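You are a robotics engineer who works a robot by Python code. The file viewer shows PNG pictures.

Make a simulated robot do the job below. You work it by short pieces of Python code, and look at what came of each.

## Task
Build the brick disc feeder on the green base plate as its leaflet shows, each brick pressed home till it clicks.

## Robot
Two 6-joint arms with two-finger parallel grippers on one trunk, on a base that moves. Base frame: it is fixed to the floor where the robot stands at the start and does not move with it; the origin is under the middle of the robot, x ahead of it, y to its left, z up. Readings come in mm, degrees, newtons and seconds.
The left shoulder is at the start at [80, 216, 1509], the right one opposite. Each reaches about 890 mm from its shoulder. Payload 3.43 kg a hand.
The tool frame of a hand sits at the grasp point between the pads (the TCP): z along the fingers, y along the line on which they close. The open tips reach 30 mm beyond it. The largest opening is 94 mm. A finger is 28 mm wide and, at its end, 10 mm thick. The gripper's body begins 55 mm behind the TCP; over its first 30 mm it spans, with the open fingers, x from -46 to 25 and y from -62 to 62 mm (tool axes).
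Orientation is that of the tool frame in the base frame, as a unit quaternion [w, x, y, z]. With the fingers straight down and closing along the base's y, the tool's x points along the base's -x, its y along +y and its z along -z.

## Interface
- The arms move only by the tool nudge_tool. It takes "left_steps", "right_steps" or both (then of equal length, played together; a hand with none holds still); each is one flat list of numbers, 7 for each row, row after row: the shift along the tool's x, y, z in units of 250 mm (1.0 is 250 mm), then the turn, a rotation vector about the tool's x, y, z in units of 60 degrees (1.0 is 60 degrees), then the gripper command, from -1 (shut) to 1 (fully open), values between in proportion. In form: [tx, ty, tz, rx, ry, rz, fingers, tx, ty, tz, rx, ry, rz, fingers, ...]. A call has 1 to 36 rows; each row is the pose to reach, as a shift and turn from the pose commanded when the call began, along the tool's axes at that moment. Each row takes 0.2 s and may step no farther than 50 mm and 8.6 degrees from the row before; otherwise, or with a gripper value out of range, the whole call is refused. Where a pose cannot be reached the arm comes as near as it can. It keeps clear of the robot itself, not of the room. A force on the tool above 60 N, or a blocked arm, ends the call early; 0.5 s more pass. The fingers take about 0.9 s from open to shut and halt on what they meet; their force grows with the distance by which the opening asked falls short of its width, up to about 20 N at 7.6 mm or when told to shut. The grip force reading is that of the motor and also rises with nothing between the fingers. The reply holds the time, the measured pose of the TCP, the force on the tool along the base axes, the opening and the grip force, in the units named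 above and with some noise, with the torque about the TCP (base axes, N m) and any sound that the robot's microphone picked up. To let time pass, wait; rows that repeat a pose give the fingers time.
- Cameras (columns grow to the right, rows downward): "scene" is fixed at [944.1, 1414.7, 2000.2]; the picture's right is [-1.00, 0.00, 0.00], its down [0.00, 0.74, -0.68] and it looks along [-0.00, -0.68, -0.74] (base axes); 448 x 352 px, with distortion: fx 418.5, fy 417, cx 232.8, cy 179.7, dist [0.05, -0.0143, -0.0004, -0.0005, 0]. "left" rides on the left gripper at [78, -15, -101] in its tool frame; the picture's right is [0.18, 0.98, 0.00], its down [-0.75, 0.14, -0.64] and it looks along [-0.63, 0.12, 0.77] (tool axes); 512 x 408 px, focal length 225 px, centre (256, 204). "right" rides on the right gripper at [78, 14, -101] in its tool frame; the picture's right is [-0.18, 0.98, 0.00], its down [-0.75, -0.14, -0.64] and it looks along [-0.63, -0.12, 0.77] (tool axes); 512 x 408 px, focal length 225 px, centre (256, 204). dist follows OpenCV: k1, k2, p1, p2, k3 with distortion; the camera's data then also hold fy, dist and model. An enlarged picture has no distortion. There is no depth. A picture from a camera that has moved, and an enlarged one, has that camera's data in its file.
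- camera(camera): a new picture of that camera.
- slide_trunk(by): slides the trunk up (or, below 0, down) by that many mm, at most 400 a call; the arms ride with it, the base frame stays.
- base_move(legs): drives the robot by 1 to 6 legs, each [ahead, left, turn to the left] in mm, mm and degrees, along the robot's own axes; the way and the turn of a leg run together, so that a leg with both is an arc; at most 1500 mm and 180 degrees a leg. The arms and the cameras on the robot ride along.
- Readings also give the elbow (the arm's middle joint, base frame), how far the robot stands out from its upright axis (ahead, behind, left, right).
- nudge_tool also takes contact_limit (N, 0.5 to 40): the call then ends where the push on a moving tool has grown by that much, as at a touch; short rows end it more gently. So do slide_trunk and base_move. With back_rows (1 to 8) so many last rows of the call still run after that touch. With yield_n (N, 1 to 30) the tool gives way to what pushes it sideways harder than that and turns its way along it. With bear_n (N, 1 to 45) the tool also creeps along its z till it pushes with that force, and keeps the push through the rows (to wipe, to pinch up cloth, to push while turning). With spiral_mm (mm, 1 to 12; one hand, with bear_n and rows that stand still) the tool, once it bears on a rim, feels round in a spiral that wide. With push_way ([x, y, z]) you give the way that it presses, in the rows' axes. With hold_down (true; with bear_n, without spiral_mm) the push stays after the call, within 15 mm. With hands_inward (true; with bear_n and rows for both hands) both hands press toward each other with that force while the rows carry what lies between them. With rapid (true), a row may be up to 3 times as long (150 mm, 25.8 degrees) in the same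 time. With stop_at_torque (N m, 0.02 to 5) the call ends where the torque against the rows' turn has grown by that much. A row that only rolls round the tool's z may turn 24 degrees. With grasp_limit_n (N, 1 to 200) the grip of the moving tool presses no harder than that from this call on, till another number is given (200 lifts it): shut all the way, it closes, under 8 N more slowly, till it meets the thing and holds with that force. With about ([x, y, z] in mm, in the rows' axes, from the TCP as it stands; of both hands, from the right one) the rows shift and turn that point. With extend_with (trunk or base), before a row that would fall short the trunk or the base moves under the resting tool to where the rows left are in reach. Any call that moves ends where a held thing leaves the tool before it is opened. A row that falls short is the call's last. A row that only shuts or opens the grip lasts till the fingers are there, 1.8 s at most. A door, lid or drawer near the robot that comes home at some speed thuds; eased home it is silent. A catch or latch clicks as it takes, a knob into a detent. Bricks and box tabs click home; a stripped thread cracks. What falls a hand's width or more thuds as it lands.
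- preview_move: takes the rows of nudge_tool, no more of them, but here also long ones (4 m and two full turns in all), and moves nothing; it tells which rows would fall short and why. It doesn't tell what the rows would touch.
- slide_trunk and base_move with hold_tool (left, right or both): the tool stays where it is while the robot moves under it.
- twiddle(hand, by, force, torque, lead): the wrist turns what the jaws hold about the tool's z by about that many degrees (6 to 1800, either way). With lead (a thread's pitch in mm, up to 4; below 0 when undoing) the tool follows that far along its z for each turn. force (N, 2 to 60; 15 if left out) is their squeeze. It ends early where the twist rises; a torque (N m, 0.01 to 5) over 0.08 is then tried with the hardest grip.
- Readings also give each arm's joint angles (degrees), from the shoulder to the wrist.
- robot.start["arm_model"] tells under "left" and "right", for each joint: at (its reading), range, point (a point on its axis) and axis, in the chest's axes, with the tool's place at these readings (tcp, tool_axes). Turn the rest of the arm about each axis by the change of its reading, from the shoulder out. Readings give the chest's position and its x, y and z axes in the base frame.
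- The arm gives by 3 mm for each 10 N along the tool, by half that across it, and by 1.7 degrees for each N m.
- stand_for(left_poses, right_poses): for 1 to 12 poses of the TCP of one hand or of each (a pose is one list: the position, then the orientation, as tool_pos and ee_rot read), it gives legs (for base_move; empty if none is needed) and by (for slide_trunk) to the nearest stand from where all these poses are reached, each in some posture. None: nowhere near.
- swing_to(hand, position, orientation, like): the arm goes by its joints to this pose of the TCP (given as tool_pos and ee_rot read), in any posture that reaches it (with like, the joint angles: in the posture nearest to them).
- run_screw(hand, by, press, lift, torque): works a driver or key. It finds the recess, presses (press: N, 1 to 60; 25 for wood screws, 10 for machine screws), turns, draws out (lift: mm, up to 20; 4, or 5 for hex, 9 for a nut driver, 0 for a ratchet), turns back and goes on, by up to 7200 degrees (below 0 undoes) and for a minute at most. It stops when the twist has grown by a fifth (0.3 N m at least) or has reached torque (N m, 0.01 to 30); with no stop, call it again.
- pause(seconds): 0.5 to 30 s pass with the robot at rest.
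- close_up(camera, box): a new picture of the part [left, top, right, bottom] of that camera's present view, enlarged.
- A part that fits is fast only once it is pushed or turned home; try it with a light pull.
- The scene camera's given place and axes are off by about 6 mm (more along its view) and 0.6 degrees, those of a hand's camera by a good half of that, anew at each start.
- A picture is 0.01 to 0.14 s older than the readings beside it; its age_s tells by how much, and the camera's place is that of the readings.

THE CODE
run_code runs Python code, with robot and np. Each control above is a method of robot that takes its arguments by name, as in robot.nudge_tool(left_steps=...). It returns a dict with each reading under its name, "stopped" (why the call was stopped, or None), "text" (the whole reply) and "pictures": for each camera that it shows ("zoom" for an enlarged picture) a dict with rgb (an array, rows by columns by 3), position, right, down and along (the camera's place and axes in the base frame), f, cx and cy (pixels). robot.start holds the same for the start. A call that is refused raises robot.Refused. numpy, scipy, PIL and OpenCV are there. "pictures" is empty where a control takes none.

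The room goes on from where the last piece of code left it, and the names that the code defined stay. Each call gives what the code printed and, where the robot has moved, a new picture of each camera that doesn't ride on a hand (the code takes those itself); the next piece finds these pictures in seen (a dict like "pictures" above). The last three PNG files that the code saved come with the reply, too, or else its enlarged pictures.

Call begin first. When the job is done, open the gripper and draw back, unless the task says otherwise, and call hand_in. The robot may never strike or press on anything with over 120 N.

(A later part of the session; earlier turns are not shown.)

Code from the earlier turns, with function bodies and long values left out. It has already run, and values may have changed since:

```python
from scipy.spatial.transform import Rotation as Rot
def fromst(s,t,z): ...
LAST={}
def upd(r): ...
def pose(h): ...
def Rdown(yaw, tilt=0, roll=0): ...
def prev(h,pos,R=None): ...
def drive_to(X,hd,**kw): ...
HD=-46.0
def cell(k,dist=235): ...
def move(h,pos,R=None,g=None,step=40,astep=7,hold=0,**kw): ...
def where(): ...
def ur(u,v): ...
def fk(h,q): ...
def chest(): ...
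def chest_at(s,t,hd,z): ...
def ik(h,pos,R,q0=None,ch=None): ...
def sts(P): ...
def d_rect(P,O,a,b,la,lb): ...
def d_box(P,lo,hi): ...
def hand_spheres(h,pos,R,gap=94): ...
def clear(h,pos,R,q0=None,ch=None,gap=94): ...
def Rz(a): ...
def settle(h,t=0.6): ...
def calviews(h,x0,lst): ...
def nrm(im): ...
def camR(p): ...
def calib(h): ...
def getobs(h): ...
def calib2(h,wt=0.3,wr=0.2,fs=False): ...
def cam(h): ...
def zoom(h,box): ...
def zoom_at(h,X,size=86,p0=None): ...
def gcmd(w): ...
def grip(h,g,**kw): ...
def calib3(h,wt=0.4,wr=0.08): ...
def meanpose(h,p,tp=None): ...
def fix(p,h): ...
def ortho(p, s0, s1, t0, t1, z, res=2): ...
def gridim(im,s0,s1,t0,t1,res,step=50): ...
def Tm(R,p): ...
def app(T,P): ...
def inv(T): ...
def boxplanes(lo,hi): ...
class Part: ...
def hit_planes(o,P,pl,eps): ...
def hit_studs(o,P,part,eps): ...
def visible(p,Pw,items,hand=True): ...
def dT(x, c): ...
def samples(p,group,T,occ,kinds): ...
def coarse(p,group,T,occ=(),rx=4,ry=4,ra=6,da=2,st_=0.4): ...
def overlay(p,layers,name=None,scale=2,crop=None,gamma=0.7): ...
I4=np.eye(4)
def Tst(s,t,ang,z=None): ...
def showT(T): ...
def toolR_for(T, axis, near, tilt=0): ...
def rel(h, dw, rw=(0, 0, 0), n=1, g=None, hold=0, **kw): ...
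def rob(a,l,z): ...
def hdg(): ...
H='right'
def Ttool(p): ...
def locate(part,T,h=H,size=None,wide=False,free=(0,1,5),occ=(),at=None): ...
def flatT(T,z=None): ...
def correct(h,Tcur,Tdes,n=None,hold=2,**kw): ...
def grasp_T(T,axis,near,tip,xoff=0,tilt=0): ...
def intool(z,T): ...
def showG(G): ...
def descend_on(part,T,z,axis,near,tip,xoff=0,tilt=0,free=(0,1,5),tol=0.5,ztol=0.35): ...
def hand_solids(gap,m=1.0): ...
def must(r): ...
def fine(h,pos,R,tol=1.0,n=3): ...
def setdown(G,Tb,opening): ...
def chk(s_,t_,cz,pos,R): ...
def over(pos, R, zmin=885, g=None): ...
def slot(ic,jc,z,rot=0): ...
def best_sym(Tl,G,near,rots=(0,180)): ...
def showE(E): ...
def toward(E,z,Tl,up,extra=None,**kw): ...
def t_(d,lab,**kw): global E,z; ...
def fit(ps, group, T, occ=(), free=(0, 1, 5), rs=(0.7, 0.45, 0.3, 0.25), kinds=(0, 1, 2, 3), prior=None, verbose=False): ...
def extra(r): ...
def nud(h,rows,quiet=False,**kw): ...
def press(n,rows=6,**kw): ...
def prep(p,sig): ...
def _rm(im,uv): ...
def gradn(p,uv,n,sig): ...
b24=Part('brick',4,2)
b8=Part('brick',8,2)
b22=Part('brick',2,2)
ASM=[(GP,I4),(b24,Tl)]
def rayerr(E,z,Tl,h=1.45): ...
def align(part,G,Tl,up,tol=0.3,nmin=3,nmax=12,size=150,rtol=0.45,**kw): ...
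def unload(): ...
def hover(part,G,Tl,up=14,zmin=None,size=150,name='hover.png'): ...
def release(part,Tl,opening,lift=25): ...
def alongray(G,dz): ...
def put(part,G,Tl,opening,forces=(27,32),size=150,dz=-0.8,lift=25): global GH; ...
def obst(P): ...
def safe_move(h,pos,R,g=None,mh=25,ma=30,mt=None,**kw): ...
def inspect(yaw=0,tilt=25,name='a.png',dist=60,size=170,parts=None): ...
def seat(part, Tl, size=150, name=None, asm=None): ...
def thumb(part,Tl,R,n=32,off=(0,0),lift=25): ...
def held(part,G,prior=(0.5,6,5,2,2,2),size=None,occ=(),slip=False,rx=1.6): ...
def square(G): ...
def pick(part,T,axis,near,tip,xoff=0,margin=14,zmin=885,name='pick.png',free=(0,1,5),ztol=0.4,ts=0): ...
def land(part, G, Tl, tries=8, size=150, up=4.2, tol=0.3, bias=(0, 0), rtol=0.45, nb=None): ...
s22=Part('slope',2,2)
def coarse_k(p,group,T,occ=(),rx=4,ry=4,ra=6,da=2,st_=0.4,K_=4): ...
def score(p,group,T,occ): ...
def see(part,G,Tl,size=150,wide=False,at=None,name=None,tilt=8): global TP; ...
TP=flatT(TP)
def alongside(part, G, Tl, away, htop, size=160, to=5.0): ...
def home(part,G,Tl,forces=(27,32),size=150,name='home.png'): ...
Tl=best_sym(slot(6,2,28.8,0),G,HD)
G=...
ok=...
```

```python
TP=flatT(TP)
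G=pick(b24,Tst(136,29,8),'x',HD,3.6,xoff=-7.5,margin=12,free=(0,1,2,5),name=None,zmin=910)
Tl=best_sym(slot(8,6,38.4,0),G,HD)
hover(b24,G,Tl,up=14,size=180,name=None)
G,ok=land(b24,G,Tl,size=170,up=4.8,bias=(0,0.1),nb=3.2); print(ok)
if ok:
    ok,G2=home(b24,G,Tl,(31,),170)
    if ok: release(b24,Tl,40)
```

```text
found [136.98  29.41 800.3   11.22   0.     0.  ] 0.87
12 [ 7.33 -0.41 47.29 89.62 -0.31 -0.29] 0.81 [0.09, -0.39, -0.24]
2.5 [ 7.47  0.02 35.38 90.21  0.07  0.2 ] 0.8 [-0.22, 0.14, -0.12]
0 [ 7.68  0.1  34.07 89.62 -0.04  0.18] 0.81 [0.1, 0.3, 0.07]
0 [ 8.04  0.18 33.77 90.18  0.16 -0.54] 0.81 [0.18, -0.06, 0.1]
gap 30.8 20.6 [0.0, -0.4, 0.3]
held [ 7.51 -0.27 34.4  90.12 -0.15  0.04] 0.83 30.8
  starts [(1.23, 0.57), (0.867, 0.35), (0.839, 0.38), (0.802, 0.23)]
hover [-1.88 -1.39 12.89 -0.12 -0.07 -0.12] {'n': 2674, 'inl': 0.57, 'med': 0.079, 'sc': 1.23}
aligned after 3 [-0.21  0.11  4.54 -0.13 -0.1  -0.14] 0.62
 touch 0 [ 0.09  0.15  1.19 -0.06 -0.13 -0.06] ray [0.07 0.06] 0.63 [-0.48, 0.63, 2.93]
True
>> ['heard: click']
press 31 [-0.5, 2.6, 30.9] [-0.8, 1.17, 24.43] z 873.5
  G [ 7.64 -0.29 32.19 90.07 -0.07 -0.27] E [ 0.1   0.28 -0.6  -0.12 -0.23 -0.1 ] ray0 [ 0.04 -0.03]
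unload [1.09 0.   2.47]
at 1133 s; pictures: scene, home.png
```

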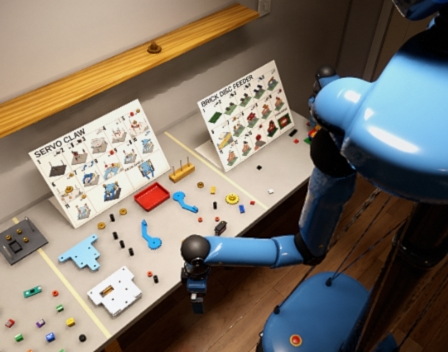

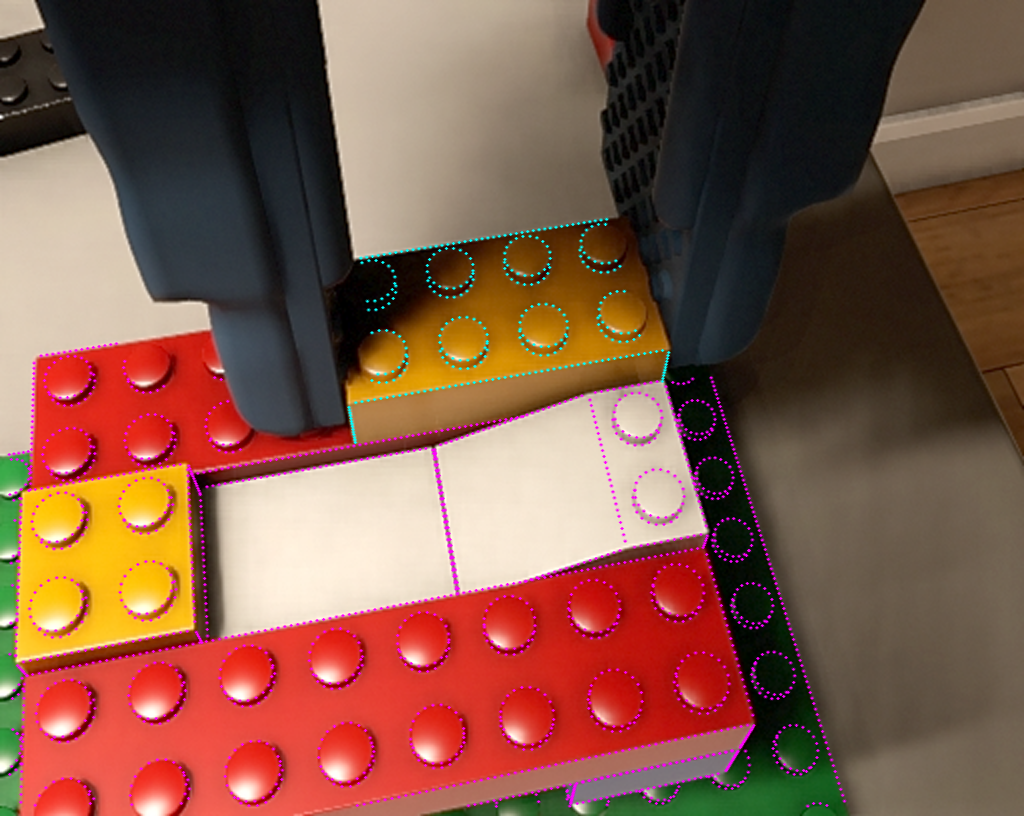

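```python
must(safe_move(H,pose(H)[0]*[1,1,0]+[0,0,915],pose(H)[1],mh=15))
must(safe_move(H,fromst(260,80,915),Rdown(HD),mh=15))
drive_to(fromst(640,-372,0),None); where()
G=pick(b24,Tst(587,201,42),'x',HD+42,3.6,xoff=7.5,margin=12,free=(0,1,2,5),name='pick.png',zmin=905)
must(safe_move(H,pose(H)[0]*[1,1,0]+[0,0,915],pose(H)[1],mh=15,mt=0))
must(safe_move(H,fromst(450,80,915),Rdown(HD),mh=15))
drive_to(fromst(440,-380,0),None); where()
```

```text
base [ 645.09 -369.12    0.  ] -46.7 L [1126.19 -114.24  904.4 ] R [454.87  89.18 913.6 ] chest z 1396.6
found [585.97 200.07 800.3   42.85   0.     0.  ] 0.71
12 [-10.03  -0.99  47.38  90.1   -0.09   0.02] 0.86 [0.03, 0.13, 0.03]
2.5 [-7.43 -0.68 36.26 90.08 -0.08 -0.01] 0.81 [0.07, -0.29, -0.22]
0 [-6.91  1.05 33.61 90.04  0.33 -0.04] 0.77 [0.34, -0.06, 0.07]
0 [-7.98 -0.79 33.25 90.1  -0.02 -0.06] 0.77 [0.29, -0.35, -0.74]
0 [-7.75  0.29 34.04 90.08 -0.04 -0.06] 0.77 [0.56, -0.3, 0.23]
0 [-7.69  0.43 33.5  89.74 -0.07  0.28] 0.75 [-0.32, -0.02, -0.22]
gap 30.7 20.0 [0.6, 0.6, 0.2]
held [-9.1  -0.36 33.55 89.84  0.01  0.73] 0.86 30.7
base [ 437.62 -379.19    0.  ] -46.8 L [ 918.63 -125.37  905.7 ] R [247.52  70.06 917.8 ] chest z 1395.7
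at 1155 s; pictures: scene, pick.png
```

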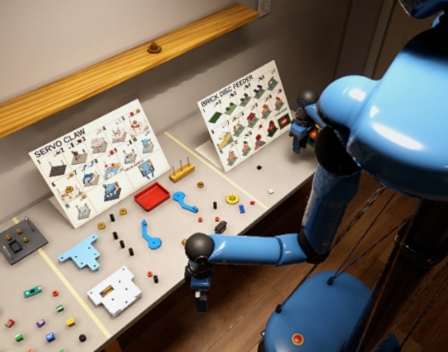

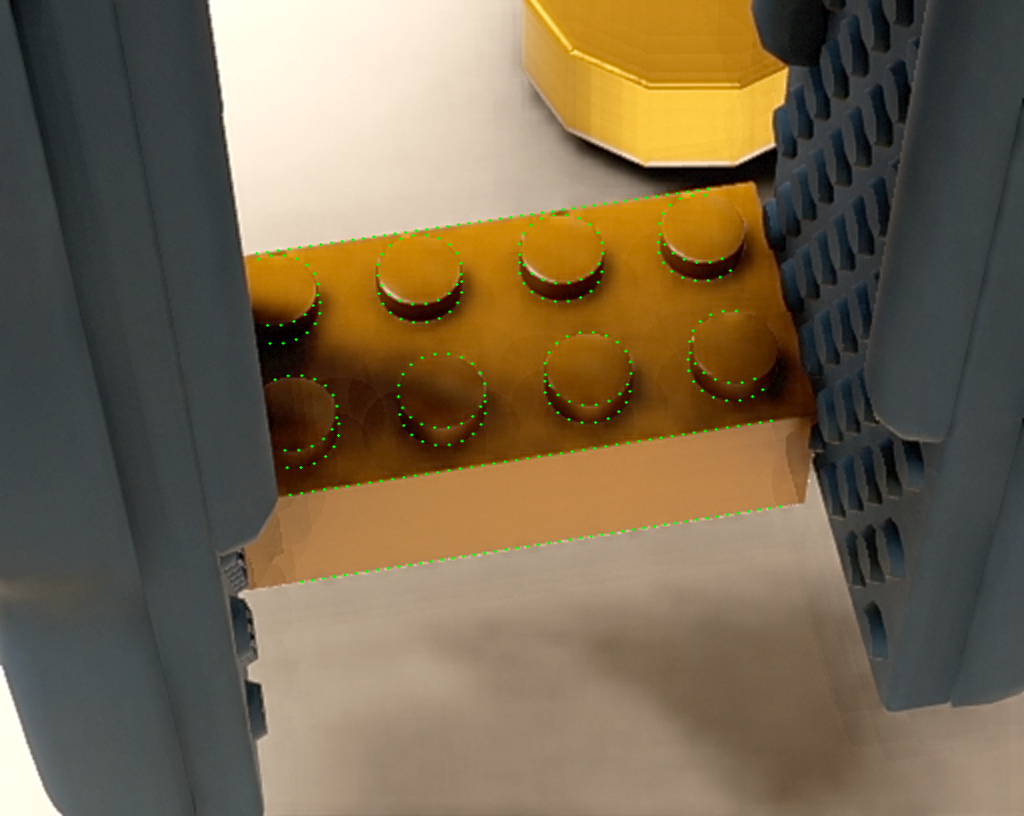

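```python
G,z,info=held(b24,G); print(showG(G),info)
Tl=best_sym(slot(8,2,38.4,0),G,HD)
hover(b24,G,Tl,up=14,size=180,name=None)
G,ok=land(b24,G,Tl,size=170,up=4.8,bias=(0,-0.1),nb=3.2); print(ok)
if ok:
    ok,G2=home(b24,G,Tl,(31,),170)
    if ok: release(b24,Tl,40)
```

```text
[-9.11 -0.37 33.59 89.83 -0.02  0.67] {'n': 342, 'inl': 0.85, 'med': 0.025}
  starts [(1.203, 0.49), (0.887, 0.33), (0.852, 0.36), (0.806, 0.34)]
hover [-4.07  0.36 13.77  0.25 -0.01  0.02] {'n': 2413, 'inl': 0.49, 'med': 0.098, 'sc': 1.203}
aligned after 4 [-0.1  -0.27  4.53  0.29 -0.02  0.02] 0.53
 touch 0 [-0.15  0.02  0.57  0.35  0.01 -0.  ] ray [-0.23 -0.5 ] 0.52 [-0.56, 0.1, 2.95]
odd touch height
False
at 1168 s; pictures: scene, bad.png
```

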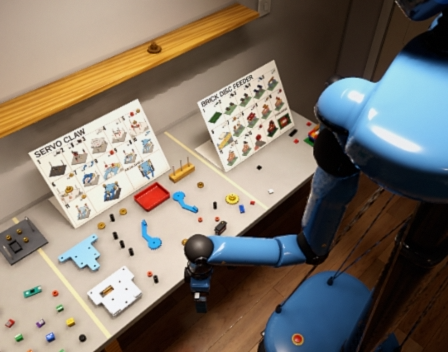

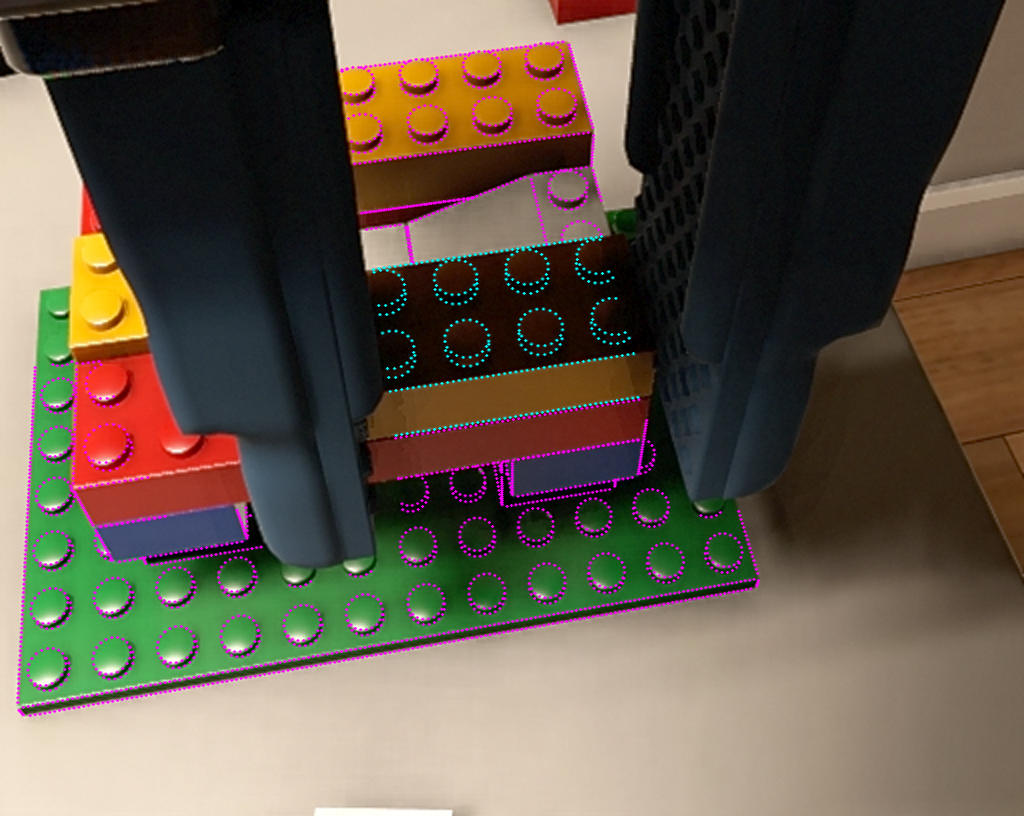

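```python
G=alongray(G,-1.15)
G,ok=land(b24,G,Tl,size=170,up=4.8,bias=(0,-0.1),nb=3.2); print(ok)
if ok:
    ok,G2=home(b24,G,Tl,(31,),170)
    if ok: release(b24,Tl,40)
```

```text
aligned after 16 [-0.23 -0.14  4.89 -0.26 -0.4  -0.03] 0.52
 touch 0 [-0.04  0.05  1.36 -0.15 -0.42 -0.07] ray [-0.04  0.04] 0.5 [-0.45, 1.0, 3.18]
True
>> ['heard: click']
press 31 [-1.4, 2.5, 29.6] [-1.54, 1.8, 25.66] z 872.9
  G [-8.39 -0.28 32.12 89.79  0.1   0.09] E [ 0.02  0.14 -0.4  -0.06 -0.22 -0.09] ray0 [-0.03 -0.12]
unload [-0.4   0.18  0.98]
at 1197 s; pictures: scene, home.png
```

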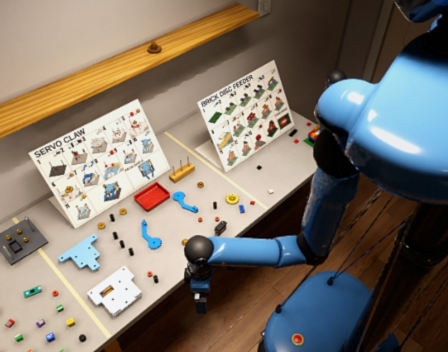

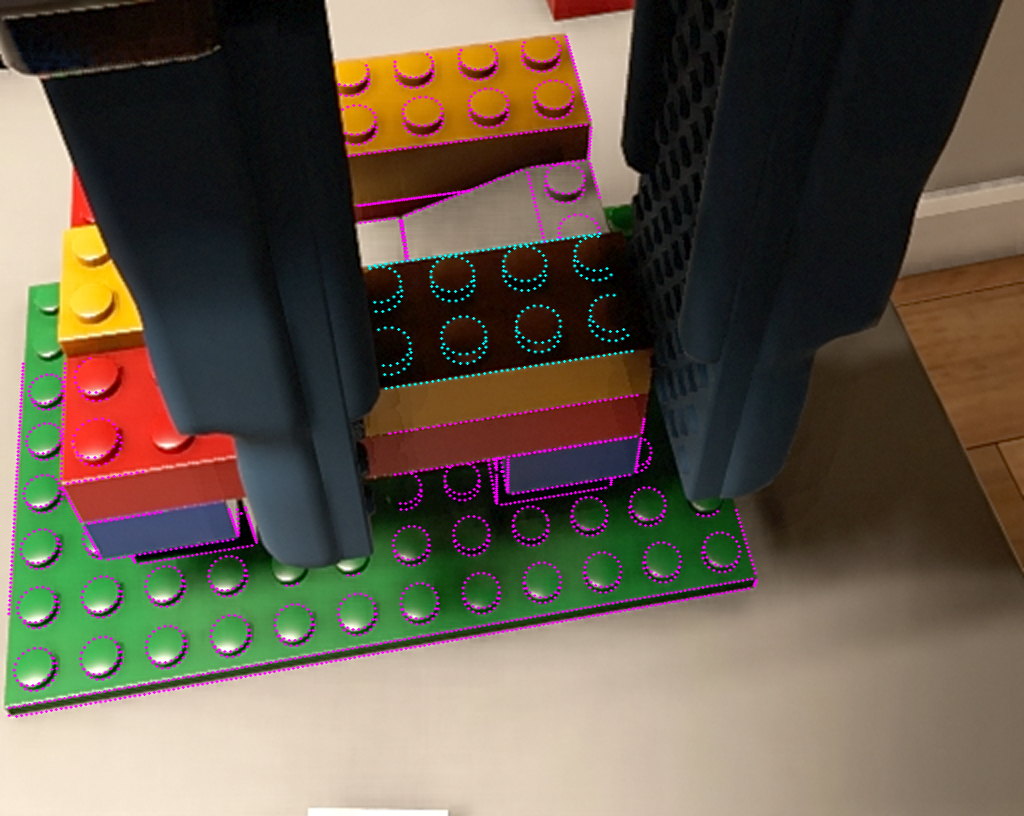

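```python
def land(part,G,Tl,tries=8,size=150,up=4.2,tol=0.3,bias=(0,0),rtol=0.45,nb=None):
    Tb=Tm(np.eye(3),[bias[0],bias[1],0])@Tl
    for k in range(tries):
        E,z=align(part,G,Tb,up,tol=tol,nmin=0,nmax=20,size=size,rtol=rtol)
        upd(robot.slide_trunk(by=-float(np.clip(E[2,3]-1.2,1,3.4)))); f=settle(H,0.5)[H+'_mean force']
        for j in range(6):
            if f[2]>1.5: break
            upd(robot.slide_trunk(by=-0.8)); f=settle(H,0.5)[H+'_mean force']
        E,z,info=see(part,G,Tl,size); e=rayerr(E,z,Tl,1.38); print(' touch',k,showE(E),'ray',e.round(2),info['inl'],f)
        if np.linalg.norm(e)<0.22 and E[2,3]<2.4: return alongray(G,E[2,3]-1.38),True
        if nb is not None and abs(E[2,3]-nb)<0.6: print('  on the neighbour'); hz=nb
        elif -1.5<E[2,3]-1.8<1.2: G=alongray(G,0.9*(E[2,3]-1.8)); hz=1.8
        else: print('odd touch height'); see(part,G,Tl,size,name='bad.png'); upd(robot.slide_trunk(by=3)); return G,False
        upd(robot.slide_trunk(by=float(np.clip(up-hz+0.3*max(0,f[2]),1,3.4)))); settle(H,0.5)
    return G,False
G=pick(s22,Tst(141,160,-3),'y',HD-90,2.6,margin=10,name='pick.png',zmin=920)
Tl=slot(7,6,48.0,0)
hover(s22,G,Tl,up=14,size=170)
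```

```text
found [142.62 159.26 800.3   -5.3    0.     0.  ] 0.75
12 [ -0.52  -0.87  44.76 179.83  -0.54   0.2 ] 0.72 [0.0, 0.23, -0.57]
2.5 [  0.59  -1.14  35.32 179.99   0.26   0.14] 0.7 [-0.21, -0.05, -0.2]
0 [ -0.47  -0.12  32.87 179.75   0.2    0.19] 0.63 [0.01, -0.54, 0.08]
gap 14.7 20.2 [0.0, 0.5, 0.3]
held [ -0.14  -0.26  32.95 179.08   0.17  -0.09] 0.75 14.6
  starts [(1.196, 0.53), (0.933, 0.4), (0.891, 0.33), (0.842, 0.31)]
hover [ 4.57  3.2  12.16  0.31  0.22  0.56] {'n': 2759, 'inl': 0.53, 'med': 0.083, 'sc': 1.196}
at 1211 s; pictures: scene, pick.png, hover.png
```

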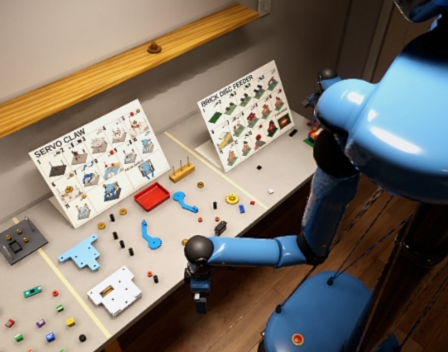

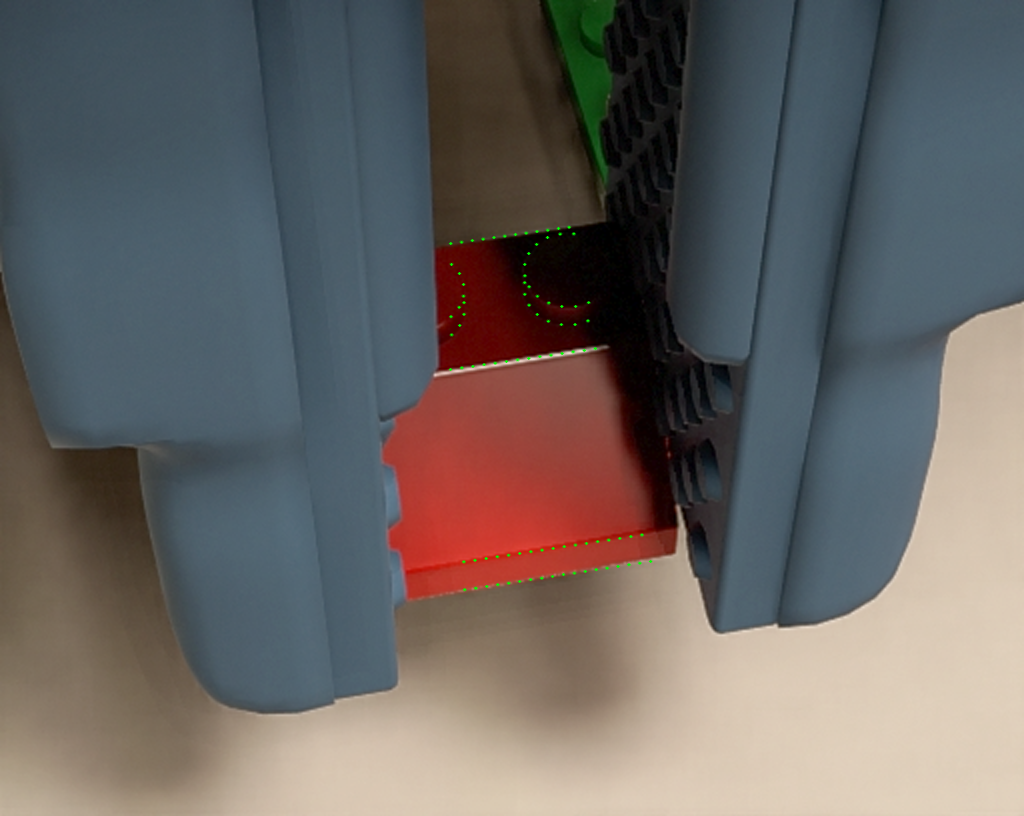

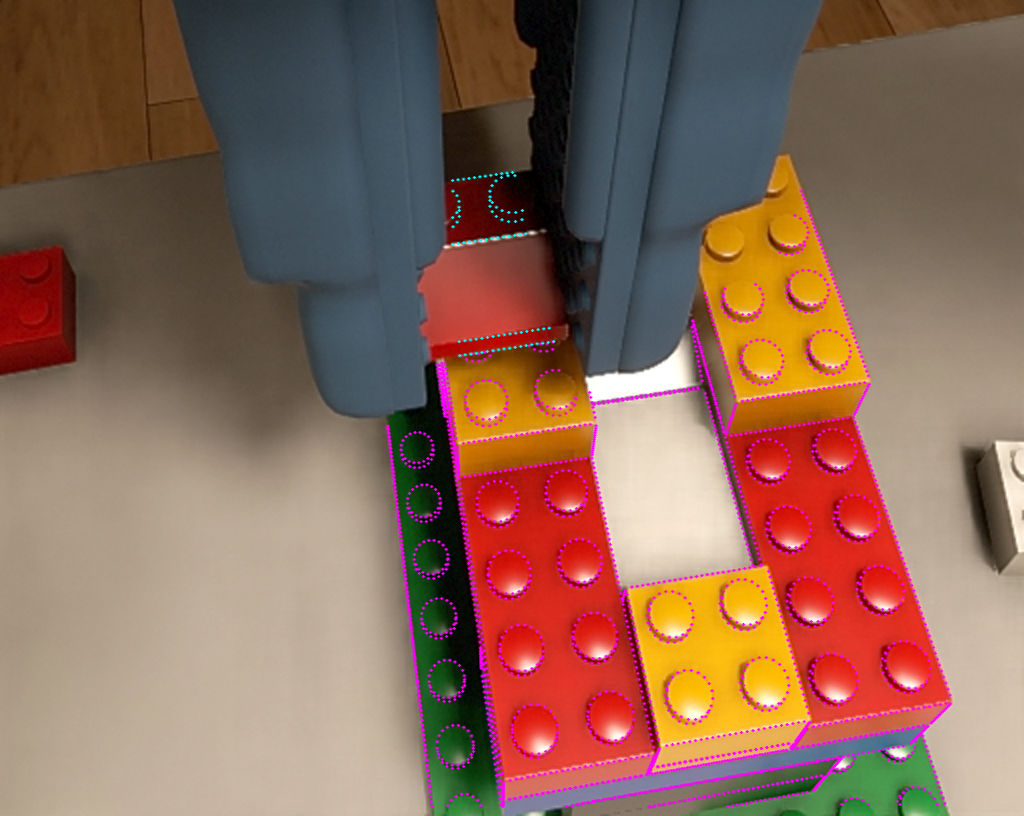

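```python
def yaw0(G):
    Rr=np.diag([1,-1,-1.])@G[:3,:3]; e=Rot.from_matrix(Rr).as_euler('ZYX',degrees=True); a=90*np.round(e[0]/90)
    e[0]=a+0.3*(e[0]-a); e[1:]*=0.6
    return Tm(np.diag([1,-1,-1.])@Rot.from_euler('ZYX',e,degrees=True).as_matrix(),G[:3,3])
G=yaw0(G)
G,ok=land(s22,G,Tl,size=165); print(ok)
if ok:
    ok,G2=home(s22,G,Tl,(20,24),165)
    if ok: release(s22,Tl,21.5)
```

```text
aligned after 8 [ 0.06 -0.08  3.76 -0.02 -0.12  0.23] 0.59
 touch 0 [ 0.07  0.11  1.5   0.02 -0.15 -0.4 ] ray [0.14 0.09] 0.6 [0.03, -0.11, 3.02]
True
>> ['heard: click']
press 20 [-0.1, 1.6, 20.0] [-1.14, 1.24, 17.01] z 884.2
  G [ -0.25  -0.27  32.91 179.78   0.19  -0.09] E [ 0.24  0.15 -0.03  0.37 -0.22 -0.29] ray0 [0.22 0.15]
unload [-1.   -0.53  0.59]
at 1231 s; pictures: scene, home.png
```

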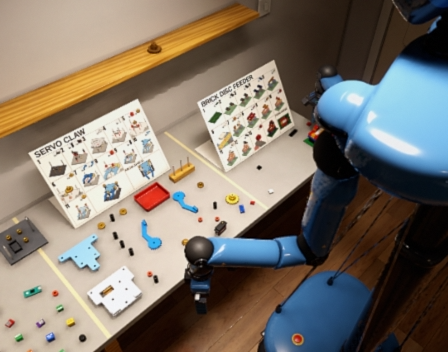

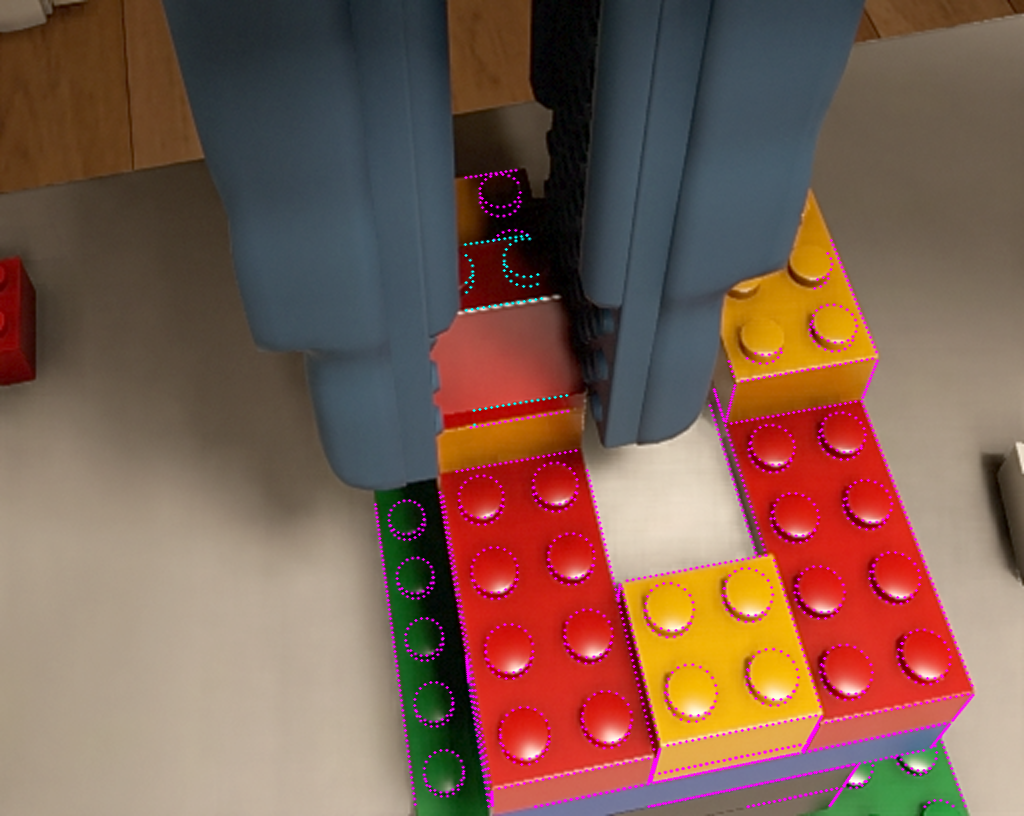

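```python
over(fromst(522,54,880),Rdown(HD),zmin=925,g=gcmd(40))
z=zoom_at(H,fromst(522,54,805),86); res=[]
for a0 in (28,118,208,298):
    T=coarse(z,[(s22,I4)],Tst(522,54,a0),rx=6,ry=6,ra=10,da=2,st_=0.5); T,info=fit(z,[(s22,I4)],T); res.append((score(z,[(s22,I4)],T,()),T,info)); print(a0,showT(T),info,round(res[-1][0],2))
TS=max(res,key=lambda r:r[0])[1]; overlay(z,[([(s22,TS)],(0,255,0))],'a.png',scale=1.5)
```

```text
28 [521.24  53.9  800.3   30.24   0.     0.  ] {'n': 261, 'inl': 0.54, 'med': 0.035} 0.75
118 [521.21  53.81 800.3  120.7    0.     0.  ] {'n': 261, 'inl': 0.51, 'med': 0.064} 0.8
208 [ 521.25   53.82  800.3  -149.81    0.      0.  ] {'n': 271, 'inl': 0.72, 'med': 0.055} 1.08
298 [521.27  53.85 800.3  -60.09   0.     0.  ] {'n': 271, 'inl': 0.58, 'med': 0.057} 0.75
at 1236 s; pictures: scene, a.png
```

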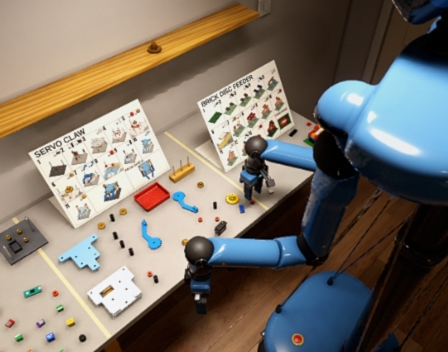

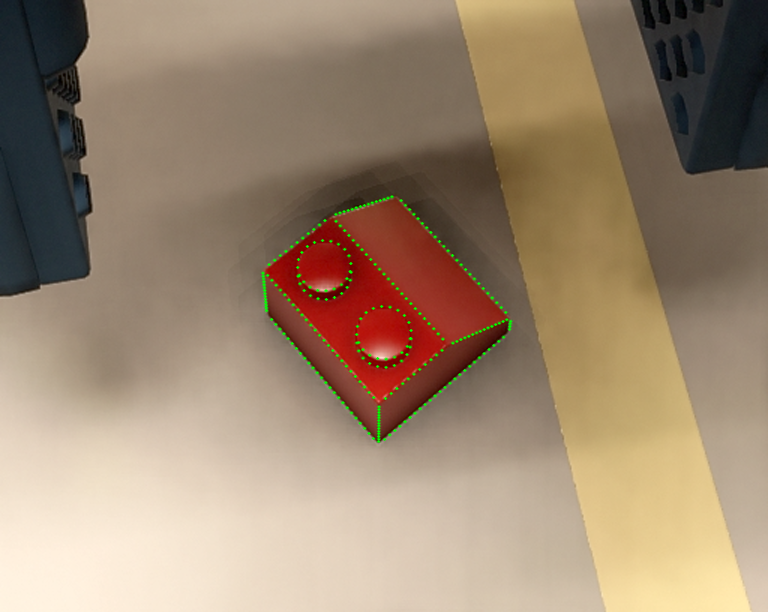

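```python
G=pick(s22,TS,'y',HD+120,2.6,margin=10,name=None,zmin=890); G=yaw0(G)
Tl=slot(7,2,48.0,0); D=TP@Tl@inv(G); print(np.degrees(np.arctan2(-D[1,0],-D[0,0]))-HD)
hover(s22,G,Tl,up=17,size=170,name='hover.png')
G,ok=land(s22,G,Tl,size=165); print(ok)
if ok:
    ok,G2=home(s22,G,Tl,(20,24),165)
    if ok: release(s22,Tl,21)
```

```text
found [ 521.88   53.61  800.3  -149.95    0.      0.  ] 0.68
12 [ -1.52   2.16  45.74 179.71  -0.14   0.15] 0.66 [-0.12, -0.14, -0.21]
2.5 [   0.97    0.14   33.7  -179.25    0.31    0.04] 0.64 [-0.13, -0.43, -0.24]
0 [  -1.02   -0.5    34.35 -179.87   -0.18    0.15] 0.83 [0.04, 0.19, -0.17]
0 [  0.87   0.4   32.27 179.44  -0.32  -0.39] 0.55 [0.04, -0.05, -0.39]
gap 14.7 20.3 [-0.8, 0.3, 0.9]
held [   0.29   -0.26   32.43 -179.55   -0.27   -0.04] 0.64 14.7
-92.12014793520103
  starts [(1.201, 0.5), (0.949, 0.38), (0.879, 0.35), (0.851, 0.32)]
hover [ 2.1   0.07 17.07 -0.11 -0.11 -0.1 ] {'n': 2310, 'inl': 0.5, 'med': 0.09, 'sc': 1.201}
aligned after 2 [ 0.15  0.24  4.2  -0.07 -0.16 -0.1 ] 0.6
 touch 0 [-0.07  0.04  1.6  -0.1  -0.13  0.  ] ray [0.05 0.02] 0.59 [-0.81, 0.32, 2.94]
True
>> ['heard: click']
press 20 [-2.1, 2.2, 18.8] [-1.98, 2.05, 16.97] z 883.9
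  G [   0.12   -0.28   32.52 -179.88   -0.24    0.02] E [ 0.06  0.08  0.31  0.21 -0.51 -0.05] ray0 [0.24 0.05]
unload [-0.05  0.03  0.78]
at 1272 s; pictures: scene, hover.png, home.png
```

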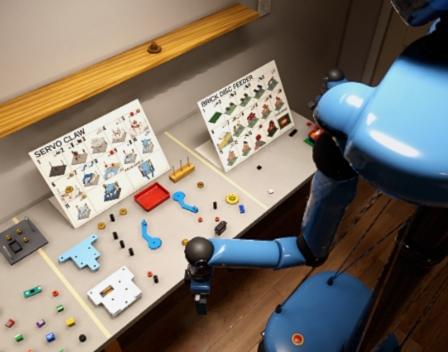

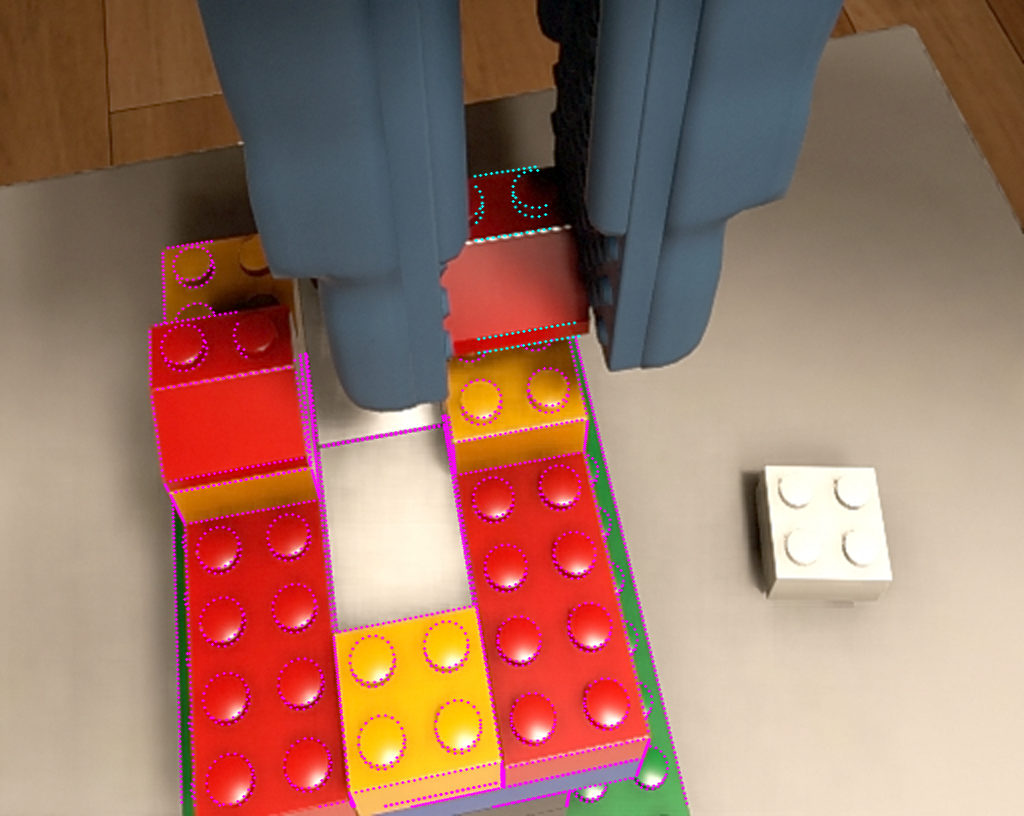

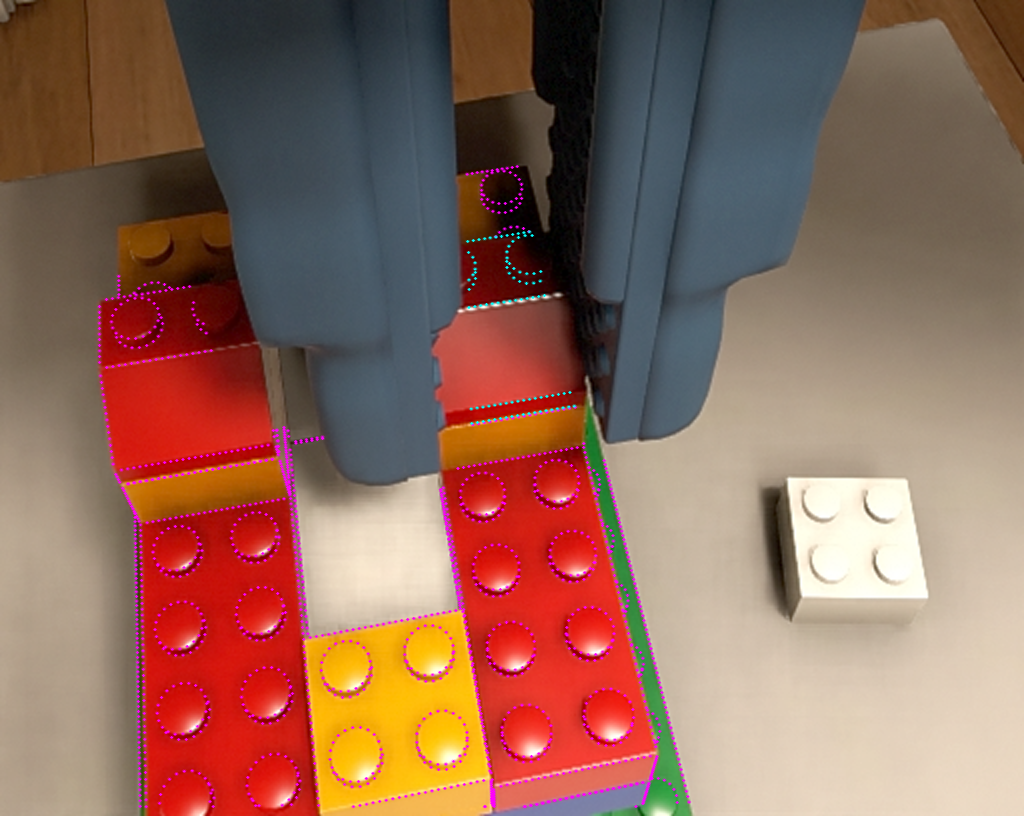

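```python
print(showT(TP))
G=pick(b22,Tst(71,50,-5),'x',HD,3.0,xoff=-7.5,margin=12,name='pick.png',zmin=930); G=yaw0(G)
Tl=best_sym(slot(9,6,48.0,0),G,HD-90,rots=(0,90,180,270))
hover(b22,G,Tl,up=19,size=170,name='hover.png')
```

```text
[ 69.52 109.21 800.05  -2.08   0.     0.  ]
unsafe at 1.0 {'err': np.float64(2.6), 'q': array([  22.,    8.,    0.,  108.,   -0., -115.,  -18.]), 'hand': {'leaf': 187, 'strut': 219, 'leaf2': 613, 'pins': 463, 'shelf': 360, 'wall': 503}, 'arm': {'leaf': 262, 'strut': 264, 'leaf2': 668, 'pins': 520, 'shelf': 362, 'wall': 504, 'table': 235}} 100
Traceback (most recent call last):
  File "code103", line 3, in <module>
    G=pick(b22,Tst(71,50,-5),'x',HD,3.0,xoff=-7.5,margin=12,name='pick.png',zmin=930); G=yaw0(G)
  File "code81", line 21, in pick
    D=grasp_T(T,axis,near,32,xoff); over(D[:3,3],D[:3,:3],zmin,g=gcmd(min(94,w+margin+10)))
                                    ~~~~^^^^^^^^^^^^^^^^^^^^^^^^^^^^^^^^^^^^^^^^^^^^^^^^^^^
  File "code55", line 11, in over
    must(safe_move(H,np.r_[pos[:2],zt],R,g=g,mh=15))
    ~~~~^^^^^^^^^^^^^^^^^^^^^^^^^^^^^^^^^^^^^^^^^^^^
  File "code42", line 9, in must
    if r is None or r['stopped']: raise Exception('move failed')
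                                  ^^^^^^^^^^^^^^^^^^^^^^^^^^^^^^
Exception: move failed
at 1272 s; pictures: scene
```

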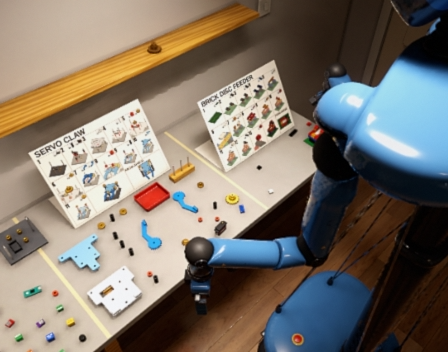

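```python
where()
upd(robot.slide_trunk(by=float(1450-LAST['chest position'][2]),hold_tool='right')); where()
G=pick(b22,Tst(71,50,-5),'x',HD,3.0,xoff=-7.5,margin=12,name='pick.png',zmin=930); G=yaw0(G)
Tl=best_sym(slot(9,6,48.0,0),G,HD-90,rots=(0,90,180,270))
hover(b22,G,Tl,up=19,size=170,name='hover.png')
```

```text
base [ 437.91 -379.19    0.  ] -46.8 L [ 920.27 -124.76  890.4 ] R [ 62.23  89.86 930.5 ] chest z 1383.8
base [ 437.91 -379.19    0.  ] -46.8 L [ 920.   -124.19  956.4 ] R [ 61.76  91.07 928.6 ] chest z 1444.4
found [ 75.25  49.73 800.3  -13.37   0.     0.  ] 0.85
12 [10.21  0.8  44.97 89.67  0.36  0.08] 0.69 [0.09, -0.56, -0.2]
2.5 [ 7.05 -0.44 37.14 90.41 -0.14 -0.2 ] 0.84 [0.19, -0.22, -0.46]
0 [ 7.4  -0.47 32.56 89.83  0.07  0.39] 0.78 [0.03, -0.29, -0.28]
0 [ 8.04  0.79 32.23 89.88 -0.26  0.08] 0.82 [0.04, -0.29, -0.19]
0 [ 8.12 -0.59 32.78 90.36 -0.06 -0.3 ] 0.8 [0.14, 0.06, 0.15]
gap 14.6 20.2 [0.5, 0.4, 0.5]
held [ 7.24 -0.23 33.   90.15 -0.2   0.14] 0.8 14.6
  starts [(1.193, 0.48), (1.19, 0.46), (0.977, 0.36), (0.896, 0.34)]
hover [-0.39  0.23 19.04  0.08 -0.09 -0.22] {'n': 2566, 'inl': 0.48, 'med': 0.093, 'sc': 1.193}
at 1291 s; pictures: scene, pick.png, hover.png
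```

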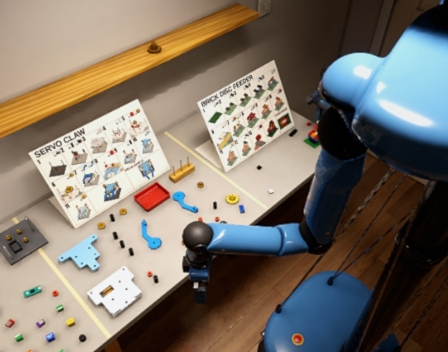

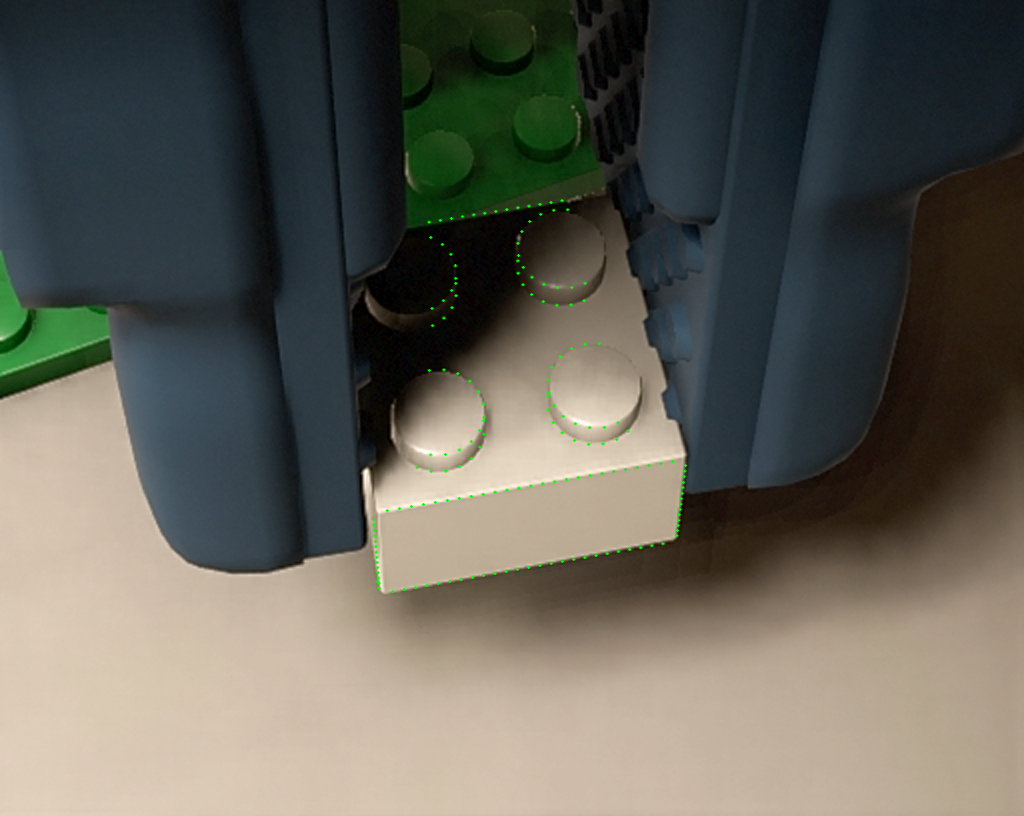

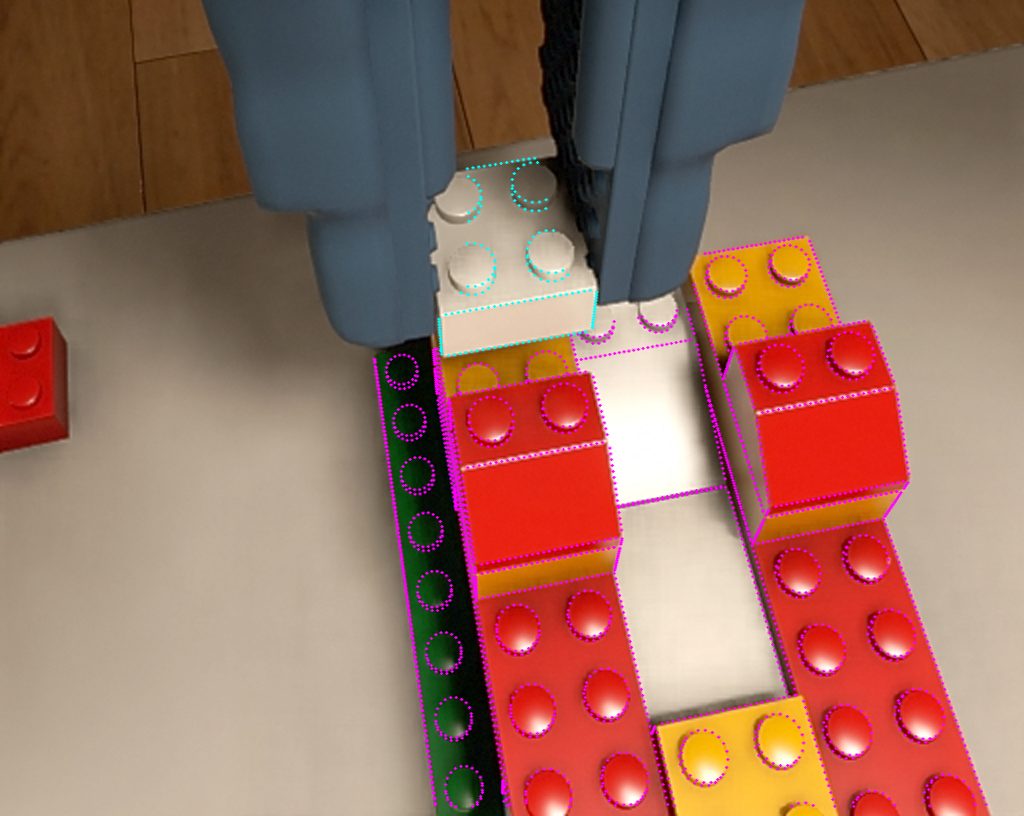

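```python
ok=alongside(b22,G,Tl,(1.6,0),11.4,size=165,to=5.5)
if ok:
    G,ok=land(b22,G,Tl,size=165,up=4.3,bias=(0.1,0)); print(ok)
if ok:
    ok,G2=home(b22,G,Tl,(20,24),165)
    if ok: release(b22,Tl,21)
```

```text
aligned after 4 [ 0.22  0.23 13.83  0.08  0.02  0.28] 0.49
alongside [-0.19  1.15  6.39  0.09  0.03  0.28] 0.5 None
aligned after 1 [-0.07  0.23  3.89 -0.16  0.21 -0.09] 0.5
 touch 0 [-0.29  0.25  2.45 -0.12  0.18 -0.12] ray [-0.18  0.8 ] 0.51 [0.2, -0.04, 2.26]
aligned after 4 [ 0.2  -0.21  4.28  0.18 -0.18 -0.17] 0.5
 touch 1 [ 0.51  0.55  1.91  0.23 -0.1  -0.16] ray [0.57 0.82] 0.5 [0.31, -0.09, 1.84]
aligned after 1 [-0.07 -0.22  3.72  0.23 -0.18 -0.29] 0.52
 touch 2 [-0.05  0.07  1.42  0.24 -0.12 -0.01] ray [-0.04  0.1 ] 0.5 [-0.39, -0.02, 2.65]
True
>> ['heard: click']
press 20 [-3.4, -0.3, 20.5] [-2.09, 0.22, 17.15] z 884.2
  G [ 6.86 -0.29 33.76 90.05 -0.17  0.1 ] E [-0.13  0.04 -0.24  0.24  0.09  0.42] ray0 [-0.16 -0.09]
unload [-0.17  0.17  2.61]
at 1319 s; pictures: scene, home.png
```

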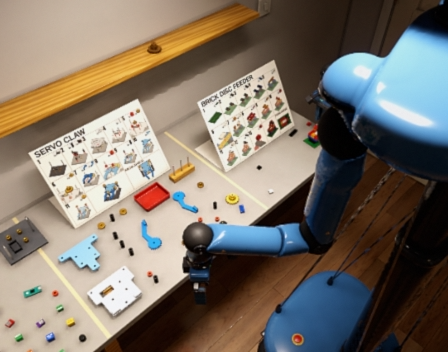

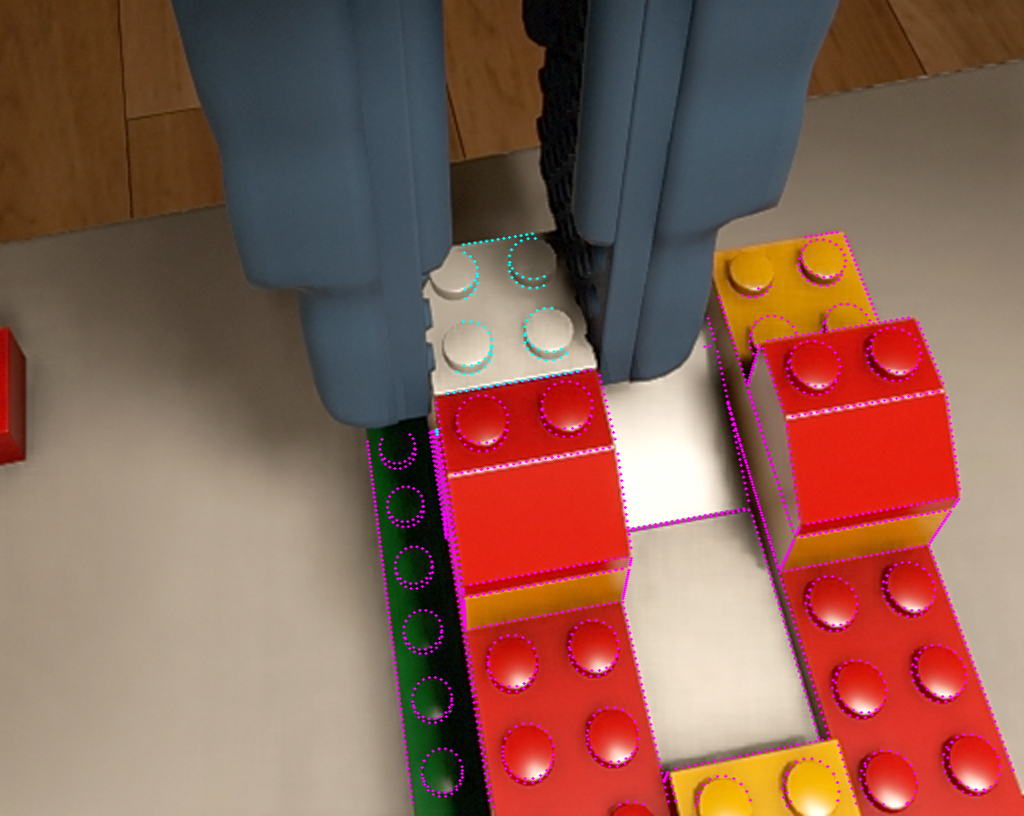

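```python
G=pick(b22,Tst(429,44,-17),'y',HD-107,3.0,xoff=-7.5,margin=12,name=None,zmin=930); G=yaw0(G)
Tl=best_sym(slot(9,2,48.0,0),G,HD-90,rots=(0,90,180,270))
hover(b22,G,Tl,up=20,size=170,name=None)
ok=alongside(b22,G,Tl,(1.6,0),11.4,size=165,to=5.5)
if ok:
    G,ok=land(b22,G,Tl,size=165,up=4.3,bias=(0.1,0)); print(ok)
if ok:
    ok,G2=home(b22,G,Tl,(20,24),165)
    if ok: release(b22,Tl,21)
```

```text
found [432.57  42.56 800.3  -22.26   0.     0.  ] 0.83
12 [   7.88   -0.06   43.22 -179.85   -0.      0.11] 0.74 [0.05, -0.19, -0.47]
2.5 [   7.4    -1.31   36.34 -179.73    0.03    0.07] 0.88 [0.07, -0.08, -0.29]
0 [  7.64   1.24  31.78 179.63   0.19  -0.3 ] 0.77 [-0.11, -0.36, -0.07]
0 [   6.32    0.66   34.11 -179.72   -0.05    0.11] 0.84 [-0.31, 0.04, -0.13]
0 [   6.91   -0.31   32.21 -179.7     0.02    0.14] 0.8 [0.13, 0.05, 0.1]
0 [  8.56  -0.42  31.93 179.09  -0.46  -0.09] 0.58 [-0.19, 0.3, -0.25]
gap 15.0 19.8 [0.1, 0.8, 0.8]
held [  9.72  -0.15  32.14 179.27   0.32  -0.48] 0.78 15.0
  starts [(1.231, 0.42), (0.996, 0.35), (0.961, 0.35), (0.959, 0.34)]
hover [-0.98 -1.41 20.32 -0.01  0.35 -0.02] {'n': 2308, 'inl': 0.42, 'med': 0.111, 'sc': 1.231}
aligned after 7 [ 0.36  0.37 13.95  0.15 -0.16 -0.08] 0.44
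alongside [ 1.39  2.01  6.11  0.08 -0.16 -0.14] 0.45 None
aligned after 4 [-0.02  0.01  3.92  0.11 -0.02  0.38] 0.46
 touch 0 [ 0.04 -0.16  3.56  0.05  0.03  0.39] ray [ 1.14 -0.36] 0.45 [-0.37, 0.43, 4.45]
odd touch height
False
at 1352 s; pictures: scene, bad.png
```

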